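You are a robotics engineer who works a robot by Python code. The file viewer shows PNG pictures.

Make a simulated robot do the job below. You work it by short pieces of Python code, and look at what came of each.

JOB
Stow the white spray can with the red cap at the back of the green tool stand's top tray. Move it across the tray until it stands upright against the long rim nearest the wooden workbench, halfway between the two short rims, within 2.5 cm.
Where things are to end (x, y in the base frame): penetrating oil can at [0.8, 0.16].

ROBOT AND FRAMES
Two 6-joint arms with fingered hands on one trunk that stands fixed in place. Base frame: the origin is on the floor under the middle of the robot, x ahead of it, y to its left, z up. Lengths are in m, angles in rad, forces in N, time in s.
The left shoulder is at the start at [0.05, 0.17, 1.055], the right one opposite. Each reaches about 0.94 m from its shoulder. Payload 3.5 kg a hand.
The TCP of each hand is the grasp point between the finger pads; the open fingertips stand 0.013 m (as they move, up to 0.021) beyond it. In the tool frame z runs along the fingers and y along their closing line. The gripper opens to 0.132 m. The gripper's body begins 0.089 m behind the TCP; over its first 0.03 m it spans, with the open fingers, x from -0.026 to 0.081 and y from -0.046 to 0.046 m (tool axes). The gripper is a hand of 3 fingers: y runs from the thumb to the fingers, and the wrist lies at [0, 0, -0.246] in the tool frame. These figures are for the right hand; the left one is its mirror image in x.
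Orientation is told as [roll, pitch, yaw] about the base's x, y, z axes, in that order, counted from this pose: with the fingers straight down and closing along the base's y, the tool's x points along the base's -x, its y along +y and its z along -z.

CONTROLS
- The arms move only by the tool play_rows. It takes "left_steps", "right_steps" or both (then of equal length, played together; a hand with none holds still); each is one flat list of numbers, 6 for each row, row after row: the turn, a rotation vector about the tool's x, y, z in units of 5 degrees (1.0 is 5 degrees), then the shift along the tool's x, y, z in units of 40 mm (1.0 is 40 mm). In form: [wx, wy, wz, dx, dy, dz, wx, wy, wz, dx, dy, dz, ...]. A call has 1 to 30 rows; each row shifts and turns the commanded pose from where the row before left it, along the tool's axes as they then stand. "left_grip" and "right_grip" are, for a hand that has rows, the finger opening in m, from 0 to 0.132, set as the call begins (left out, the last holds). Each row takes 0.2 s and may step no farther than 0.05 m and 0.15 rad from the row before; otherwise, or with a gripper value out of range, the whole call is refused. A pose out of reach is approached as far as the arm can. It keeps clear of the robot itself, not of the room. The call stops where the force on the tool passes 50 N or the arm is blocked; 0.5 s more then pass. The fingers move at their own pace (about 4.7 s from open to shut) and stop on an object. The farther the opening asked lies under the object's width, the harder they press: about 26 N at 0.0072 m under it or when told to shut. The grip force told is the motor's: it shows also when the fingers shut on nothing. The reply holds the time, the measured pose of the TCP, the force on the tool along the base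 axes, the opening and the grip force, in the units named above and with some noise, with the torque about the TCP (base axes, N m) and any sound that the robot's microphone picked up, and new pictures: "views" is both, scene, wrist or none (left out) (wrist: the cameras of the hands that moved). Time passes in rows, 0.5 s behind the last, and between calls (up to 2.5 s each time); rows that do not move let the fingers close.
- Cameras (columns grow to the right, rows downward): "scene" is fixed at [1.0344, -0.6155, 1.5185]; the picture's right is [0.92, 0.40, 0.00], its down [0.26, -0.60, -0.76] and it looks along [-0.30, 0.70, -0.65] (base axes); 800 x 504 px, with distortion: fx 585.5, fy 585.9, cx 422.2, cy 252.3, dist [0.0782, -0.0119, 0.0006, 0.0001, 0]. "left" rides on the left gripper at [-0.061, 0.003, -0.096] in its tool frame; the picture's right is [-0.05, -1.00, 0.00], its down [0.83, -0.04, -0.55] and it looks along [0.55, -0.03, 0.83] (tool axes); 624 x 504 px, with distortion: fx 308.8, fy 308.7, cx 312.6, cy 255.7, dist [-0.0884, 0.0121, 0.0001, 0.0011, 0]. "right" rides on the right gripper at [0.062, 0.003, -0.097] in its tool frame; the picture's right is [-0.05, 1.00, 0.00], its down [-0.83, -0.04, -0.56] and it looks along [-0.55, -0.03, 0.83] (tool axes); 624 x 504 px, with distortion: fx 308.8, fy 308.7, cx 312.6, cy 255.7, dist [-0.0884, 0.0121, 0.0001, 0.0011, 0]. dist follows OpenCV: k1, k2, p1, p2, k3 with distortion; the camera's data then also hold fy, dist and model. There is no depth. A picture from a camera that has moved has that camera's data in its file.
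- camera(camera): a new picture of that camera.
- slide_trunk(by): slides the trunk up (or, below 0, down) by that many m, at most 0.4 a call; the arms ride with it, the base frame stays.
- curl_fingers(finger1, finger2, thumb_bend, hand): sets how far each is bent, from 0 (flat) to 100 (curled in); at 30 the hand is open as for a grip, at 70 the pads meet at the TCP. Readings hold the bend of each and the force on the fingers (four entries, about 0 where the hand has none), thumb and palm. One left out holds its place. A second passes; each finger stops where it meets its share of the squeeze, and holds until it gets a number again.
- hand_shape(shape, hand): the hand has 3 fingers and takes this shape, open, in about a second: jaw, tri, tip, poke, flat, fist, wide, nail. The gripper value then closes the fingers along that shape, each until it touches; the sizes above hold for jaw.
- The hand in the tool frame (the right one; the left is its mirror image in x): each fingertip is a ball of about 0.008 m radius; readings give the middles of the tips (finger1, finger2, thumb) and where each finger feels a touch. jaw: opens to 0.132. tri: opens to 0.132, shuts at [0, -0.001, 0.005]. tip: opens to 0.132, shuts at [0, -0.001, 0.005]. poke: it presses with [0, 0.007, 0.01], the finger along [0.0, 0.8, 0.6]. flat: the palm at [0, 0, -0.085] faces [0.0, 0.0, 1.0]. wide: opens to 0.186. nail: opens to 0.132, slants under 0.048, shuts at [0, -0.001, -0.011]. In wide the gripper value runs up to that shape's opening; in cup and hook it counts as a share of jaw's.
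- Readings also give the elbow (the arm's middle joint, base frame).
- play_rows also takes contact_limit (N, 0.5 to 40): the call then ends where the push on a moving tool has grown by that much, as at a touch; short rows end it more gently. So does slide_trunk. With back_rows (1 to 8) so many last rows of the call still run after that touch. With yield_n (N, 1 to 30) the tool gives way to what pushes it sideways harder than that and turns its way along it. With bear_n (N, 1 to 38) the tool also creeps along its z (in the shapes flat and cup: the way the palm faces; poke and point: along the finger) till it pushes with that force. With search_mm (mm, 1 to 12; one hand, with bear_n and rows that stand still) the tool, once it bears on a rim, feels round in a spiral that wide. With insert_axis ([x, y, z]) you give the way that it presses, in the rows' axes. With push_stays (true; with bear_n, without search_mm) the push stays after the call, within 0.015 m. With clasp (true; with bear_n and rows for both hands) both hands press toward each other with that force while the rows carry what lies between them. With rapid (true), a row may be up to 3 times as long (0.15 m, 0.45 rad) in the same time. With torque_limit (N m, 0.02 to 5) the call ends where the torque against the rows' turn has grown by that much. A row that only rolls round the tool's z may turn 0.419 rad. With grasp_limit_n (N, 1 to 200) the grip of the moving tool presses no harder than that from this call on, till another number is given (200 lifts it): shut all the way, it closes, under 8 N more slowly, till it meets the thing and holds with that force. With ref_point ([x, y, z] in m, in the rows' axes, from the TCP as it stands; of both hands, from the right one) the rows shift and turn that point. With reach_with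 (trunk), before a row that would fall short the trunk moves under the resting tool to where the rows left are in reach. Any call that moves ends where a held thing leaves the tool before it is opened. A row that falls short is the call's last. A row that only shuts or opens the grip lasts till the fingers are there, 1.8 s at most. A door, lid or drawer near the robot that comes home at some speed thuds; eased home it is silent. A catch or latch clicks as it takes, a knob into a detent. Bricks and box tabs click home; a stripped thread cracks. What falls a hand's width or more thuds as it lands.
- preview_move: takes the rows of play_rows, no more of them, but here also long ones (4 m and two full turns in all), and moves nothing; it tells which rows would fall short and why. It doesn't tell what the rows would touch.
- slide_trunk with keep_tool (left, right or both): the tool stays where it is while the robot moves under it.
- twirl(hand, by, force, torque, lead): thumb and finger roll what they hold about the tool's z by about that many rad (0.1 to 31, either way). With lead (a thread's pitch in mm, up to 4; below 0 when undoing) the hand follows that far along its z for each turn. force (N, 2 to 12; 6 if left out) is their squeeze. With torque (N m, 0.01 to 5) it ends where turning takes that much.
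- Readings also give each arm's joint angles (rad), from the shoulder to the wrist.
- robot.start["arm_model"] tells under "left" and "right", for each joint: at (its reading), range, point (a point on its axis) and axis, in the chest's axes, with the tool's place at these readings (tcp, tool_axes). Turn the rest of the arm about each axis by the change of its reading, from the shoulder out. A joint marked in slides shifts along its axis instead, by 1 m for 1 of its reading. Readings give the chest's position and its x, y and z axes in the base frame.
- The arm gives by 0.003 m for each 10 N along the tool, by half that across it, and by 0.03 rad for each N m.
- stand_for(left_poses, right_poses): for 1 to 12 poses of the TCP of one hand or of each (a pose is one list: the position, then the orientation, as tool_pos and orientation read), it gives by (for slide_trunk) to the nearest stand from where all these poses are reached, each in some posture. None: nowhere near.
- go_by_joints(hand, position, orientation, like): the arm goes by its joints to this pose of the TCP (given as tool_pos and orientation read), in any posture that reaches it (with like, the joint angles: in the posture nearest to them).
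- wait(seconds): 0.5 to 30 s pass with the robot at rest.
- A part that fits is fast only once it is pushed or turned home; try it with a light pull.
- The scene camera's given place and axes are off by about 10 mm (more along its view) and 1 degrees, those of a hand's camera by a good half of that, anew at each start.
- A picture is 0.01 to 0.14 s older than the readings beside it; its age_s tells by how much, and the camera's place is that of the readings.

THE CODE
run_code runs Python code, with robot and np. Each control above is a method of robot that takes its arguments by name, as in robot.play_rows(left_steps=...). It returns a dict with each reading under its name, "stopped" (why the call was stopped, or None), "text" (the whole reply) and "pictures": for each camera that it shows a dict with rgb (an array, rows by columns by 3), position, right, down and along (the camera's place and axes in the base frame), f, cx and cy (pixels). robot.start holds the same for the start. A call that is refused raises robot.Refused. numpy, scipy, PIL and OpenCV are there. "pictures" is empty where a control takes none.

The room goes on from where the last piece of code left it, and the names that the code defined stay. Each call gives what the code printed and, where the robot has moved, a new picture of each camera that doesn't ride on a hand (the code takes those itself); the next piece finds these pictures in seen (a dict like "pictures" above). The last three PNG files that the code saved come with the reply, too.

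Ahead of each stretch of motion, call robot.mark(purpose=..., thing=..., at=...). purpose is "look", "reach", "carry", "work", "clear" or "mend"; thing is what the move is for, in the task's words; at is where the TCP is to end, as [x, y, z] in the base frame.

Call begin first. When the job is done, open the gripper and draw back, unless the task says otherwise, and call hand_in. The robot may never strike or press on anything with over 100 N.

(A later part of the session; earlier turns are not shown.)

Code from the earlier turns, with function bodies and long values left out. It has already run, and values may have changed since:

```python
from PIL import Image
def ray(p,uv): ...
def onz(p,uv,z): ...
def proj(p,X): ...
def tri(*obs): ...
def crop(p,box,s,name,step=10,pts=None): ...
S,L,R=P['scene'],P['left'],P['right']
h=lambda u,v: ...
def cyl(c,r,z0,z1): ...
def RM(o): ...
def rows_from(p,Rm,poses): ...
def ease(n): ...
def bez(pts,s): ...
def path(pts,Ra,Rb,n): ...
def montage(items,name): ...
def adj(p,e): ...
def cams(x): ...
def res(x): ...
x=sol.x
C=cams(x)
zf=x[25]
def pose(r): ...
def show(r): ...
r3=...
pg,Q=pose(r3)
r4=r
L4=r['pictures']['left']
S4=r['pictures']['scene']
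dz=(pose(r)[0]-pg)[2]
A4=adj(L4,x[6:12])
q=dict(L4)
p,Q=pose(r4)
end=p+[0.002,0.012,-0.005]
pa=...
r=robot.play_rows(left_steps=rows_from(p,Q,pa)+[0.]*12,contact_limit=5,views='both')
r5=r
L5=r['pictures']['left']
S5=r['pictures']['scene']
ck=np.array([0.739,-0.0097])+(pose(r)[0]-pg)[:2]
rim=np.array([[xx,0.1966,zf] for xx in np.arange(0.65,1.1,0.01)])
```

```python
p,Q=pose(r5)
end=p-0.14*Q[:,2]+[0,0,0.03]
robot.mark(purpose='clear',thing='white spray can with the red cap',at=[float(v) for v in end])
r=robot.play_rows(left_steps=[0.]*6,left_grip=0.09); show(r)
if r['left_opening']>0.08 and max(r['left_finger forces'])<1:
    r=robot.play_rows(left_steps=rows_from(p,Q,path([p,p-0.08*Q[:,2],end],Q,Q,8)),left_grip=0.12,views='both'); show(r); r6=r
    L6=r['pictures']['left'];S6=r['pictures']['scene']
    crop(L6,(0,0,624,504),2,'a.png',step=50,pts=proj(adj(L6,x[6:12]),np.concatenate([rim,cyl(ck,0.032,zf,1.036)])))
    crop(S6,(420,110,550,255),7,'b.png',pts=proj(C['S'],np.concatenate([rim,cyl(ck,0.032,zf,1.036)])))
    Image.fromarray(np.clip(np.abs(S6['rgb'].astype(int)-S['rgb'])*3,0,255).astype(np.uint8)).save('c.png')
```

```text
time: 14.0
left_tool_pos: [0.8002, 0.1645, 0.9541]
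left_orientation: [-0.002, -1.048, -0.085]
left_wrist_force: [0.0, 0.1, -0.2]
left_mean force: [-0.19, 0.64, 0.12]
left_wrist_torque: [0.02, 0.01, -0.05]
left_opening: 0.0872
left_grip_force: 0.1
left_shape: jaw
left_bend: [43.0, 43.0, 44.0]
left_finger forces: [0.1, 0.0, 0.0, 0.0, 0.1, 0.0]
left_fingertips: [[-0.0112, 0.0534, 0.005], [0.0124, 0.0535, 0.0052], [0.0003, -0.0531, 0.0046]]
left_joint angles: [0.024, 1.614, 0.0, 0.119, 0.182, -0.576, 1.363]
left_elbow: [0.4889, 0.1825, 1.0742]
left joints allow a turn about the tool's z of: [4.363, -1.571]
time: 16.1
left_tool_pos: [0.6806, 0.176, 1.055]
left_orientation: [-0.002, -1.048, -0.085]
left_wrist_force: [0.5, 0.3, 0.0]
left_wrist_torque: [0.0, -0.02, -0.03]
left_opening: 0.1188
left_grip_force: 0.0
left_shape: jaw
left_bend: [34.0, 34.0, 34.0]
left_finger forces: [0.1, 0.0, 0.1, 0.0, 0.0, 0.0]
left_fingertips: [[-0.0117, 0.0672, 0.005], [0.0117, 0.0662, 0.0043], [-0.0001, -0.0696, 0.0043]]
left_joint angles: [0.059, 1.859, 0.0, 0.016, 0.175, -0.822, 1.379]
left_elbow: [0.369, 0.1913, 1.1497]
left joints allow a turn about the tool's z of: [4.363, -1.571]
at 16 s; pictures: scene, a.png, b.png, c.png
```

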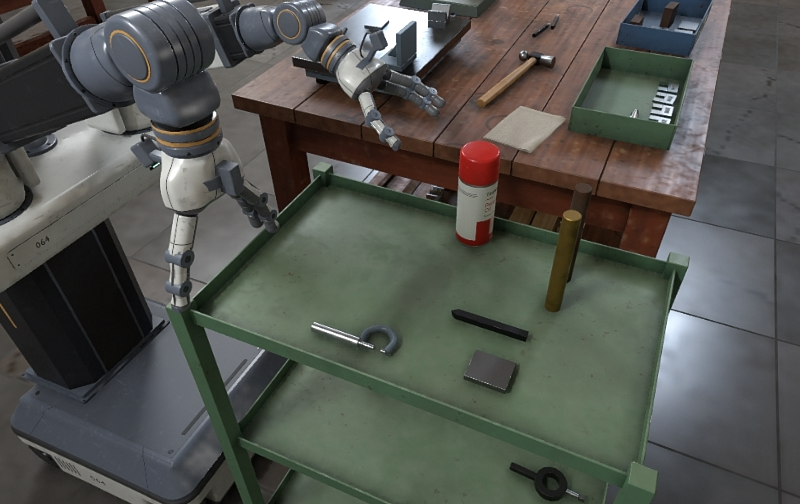

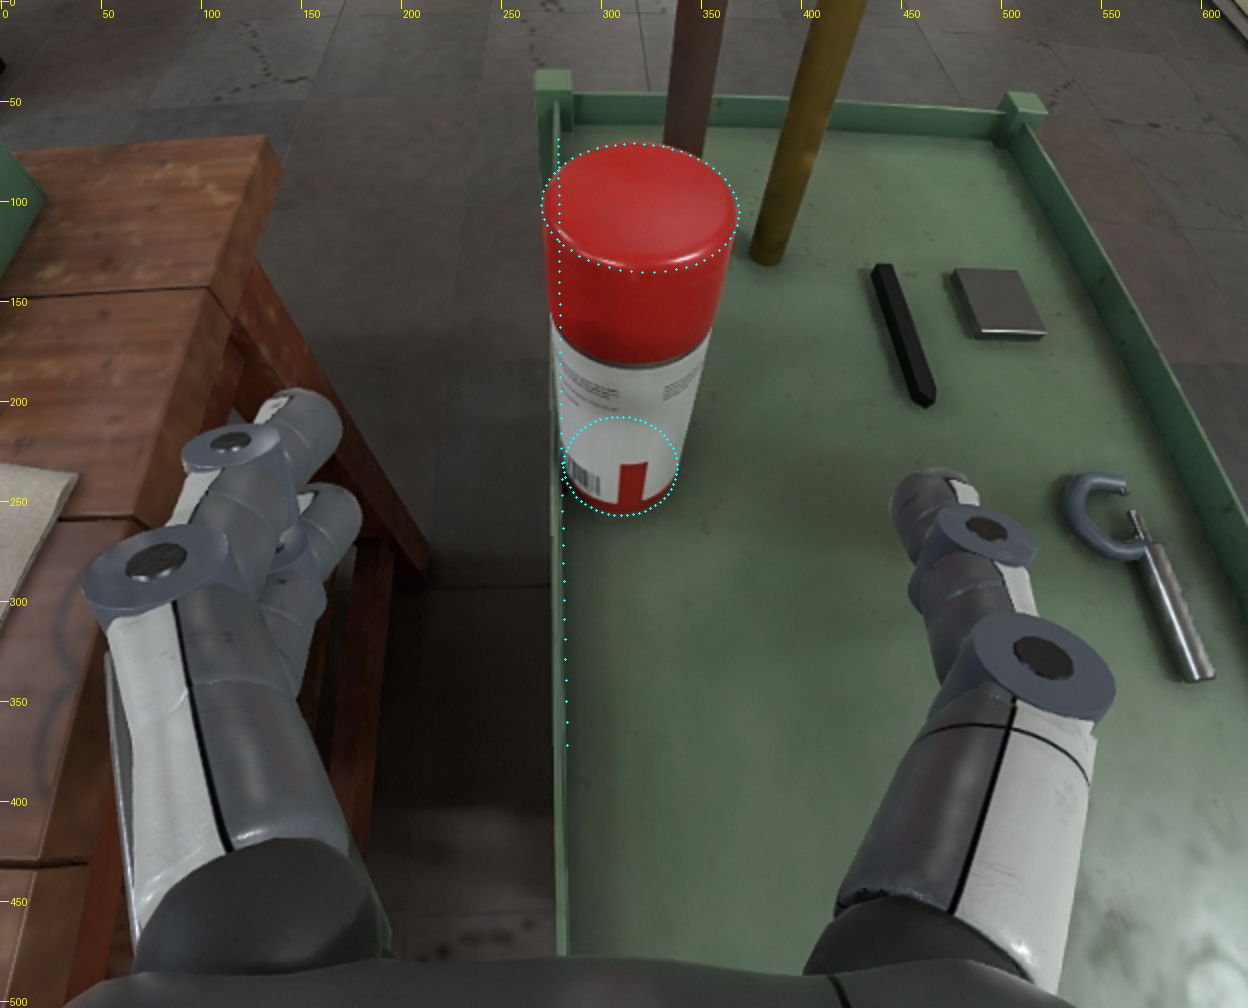

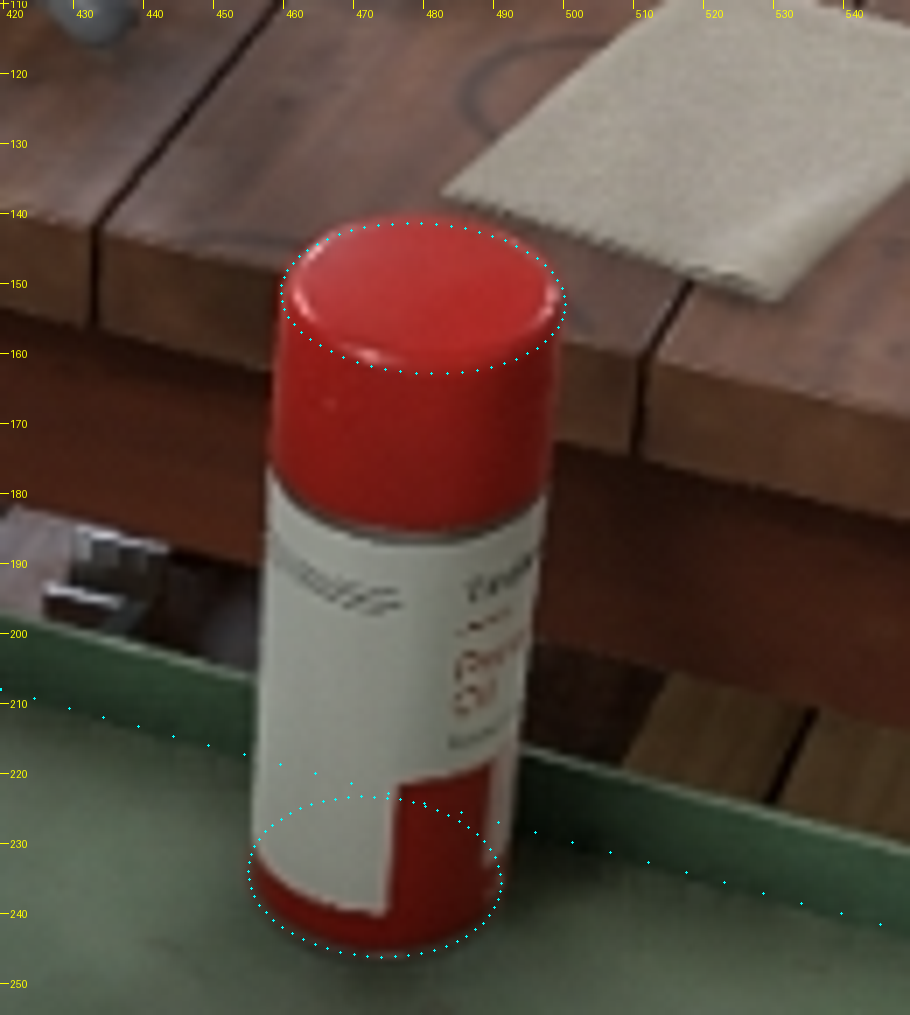

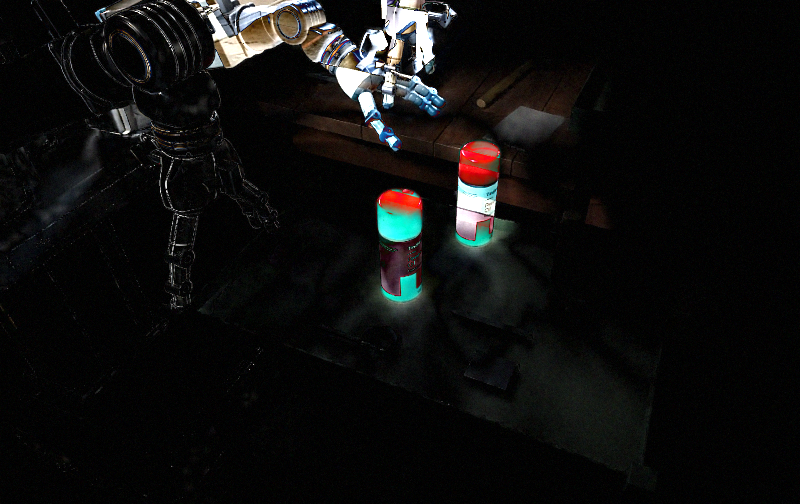

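Request:
hand_in()

```text
Handed in.
```

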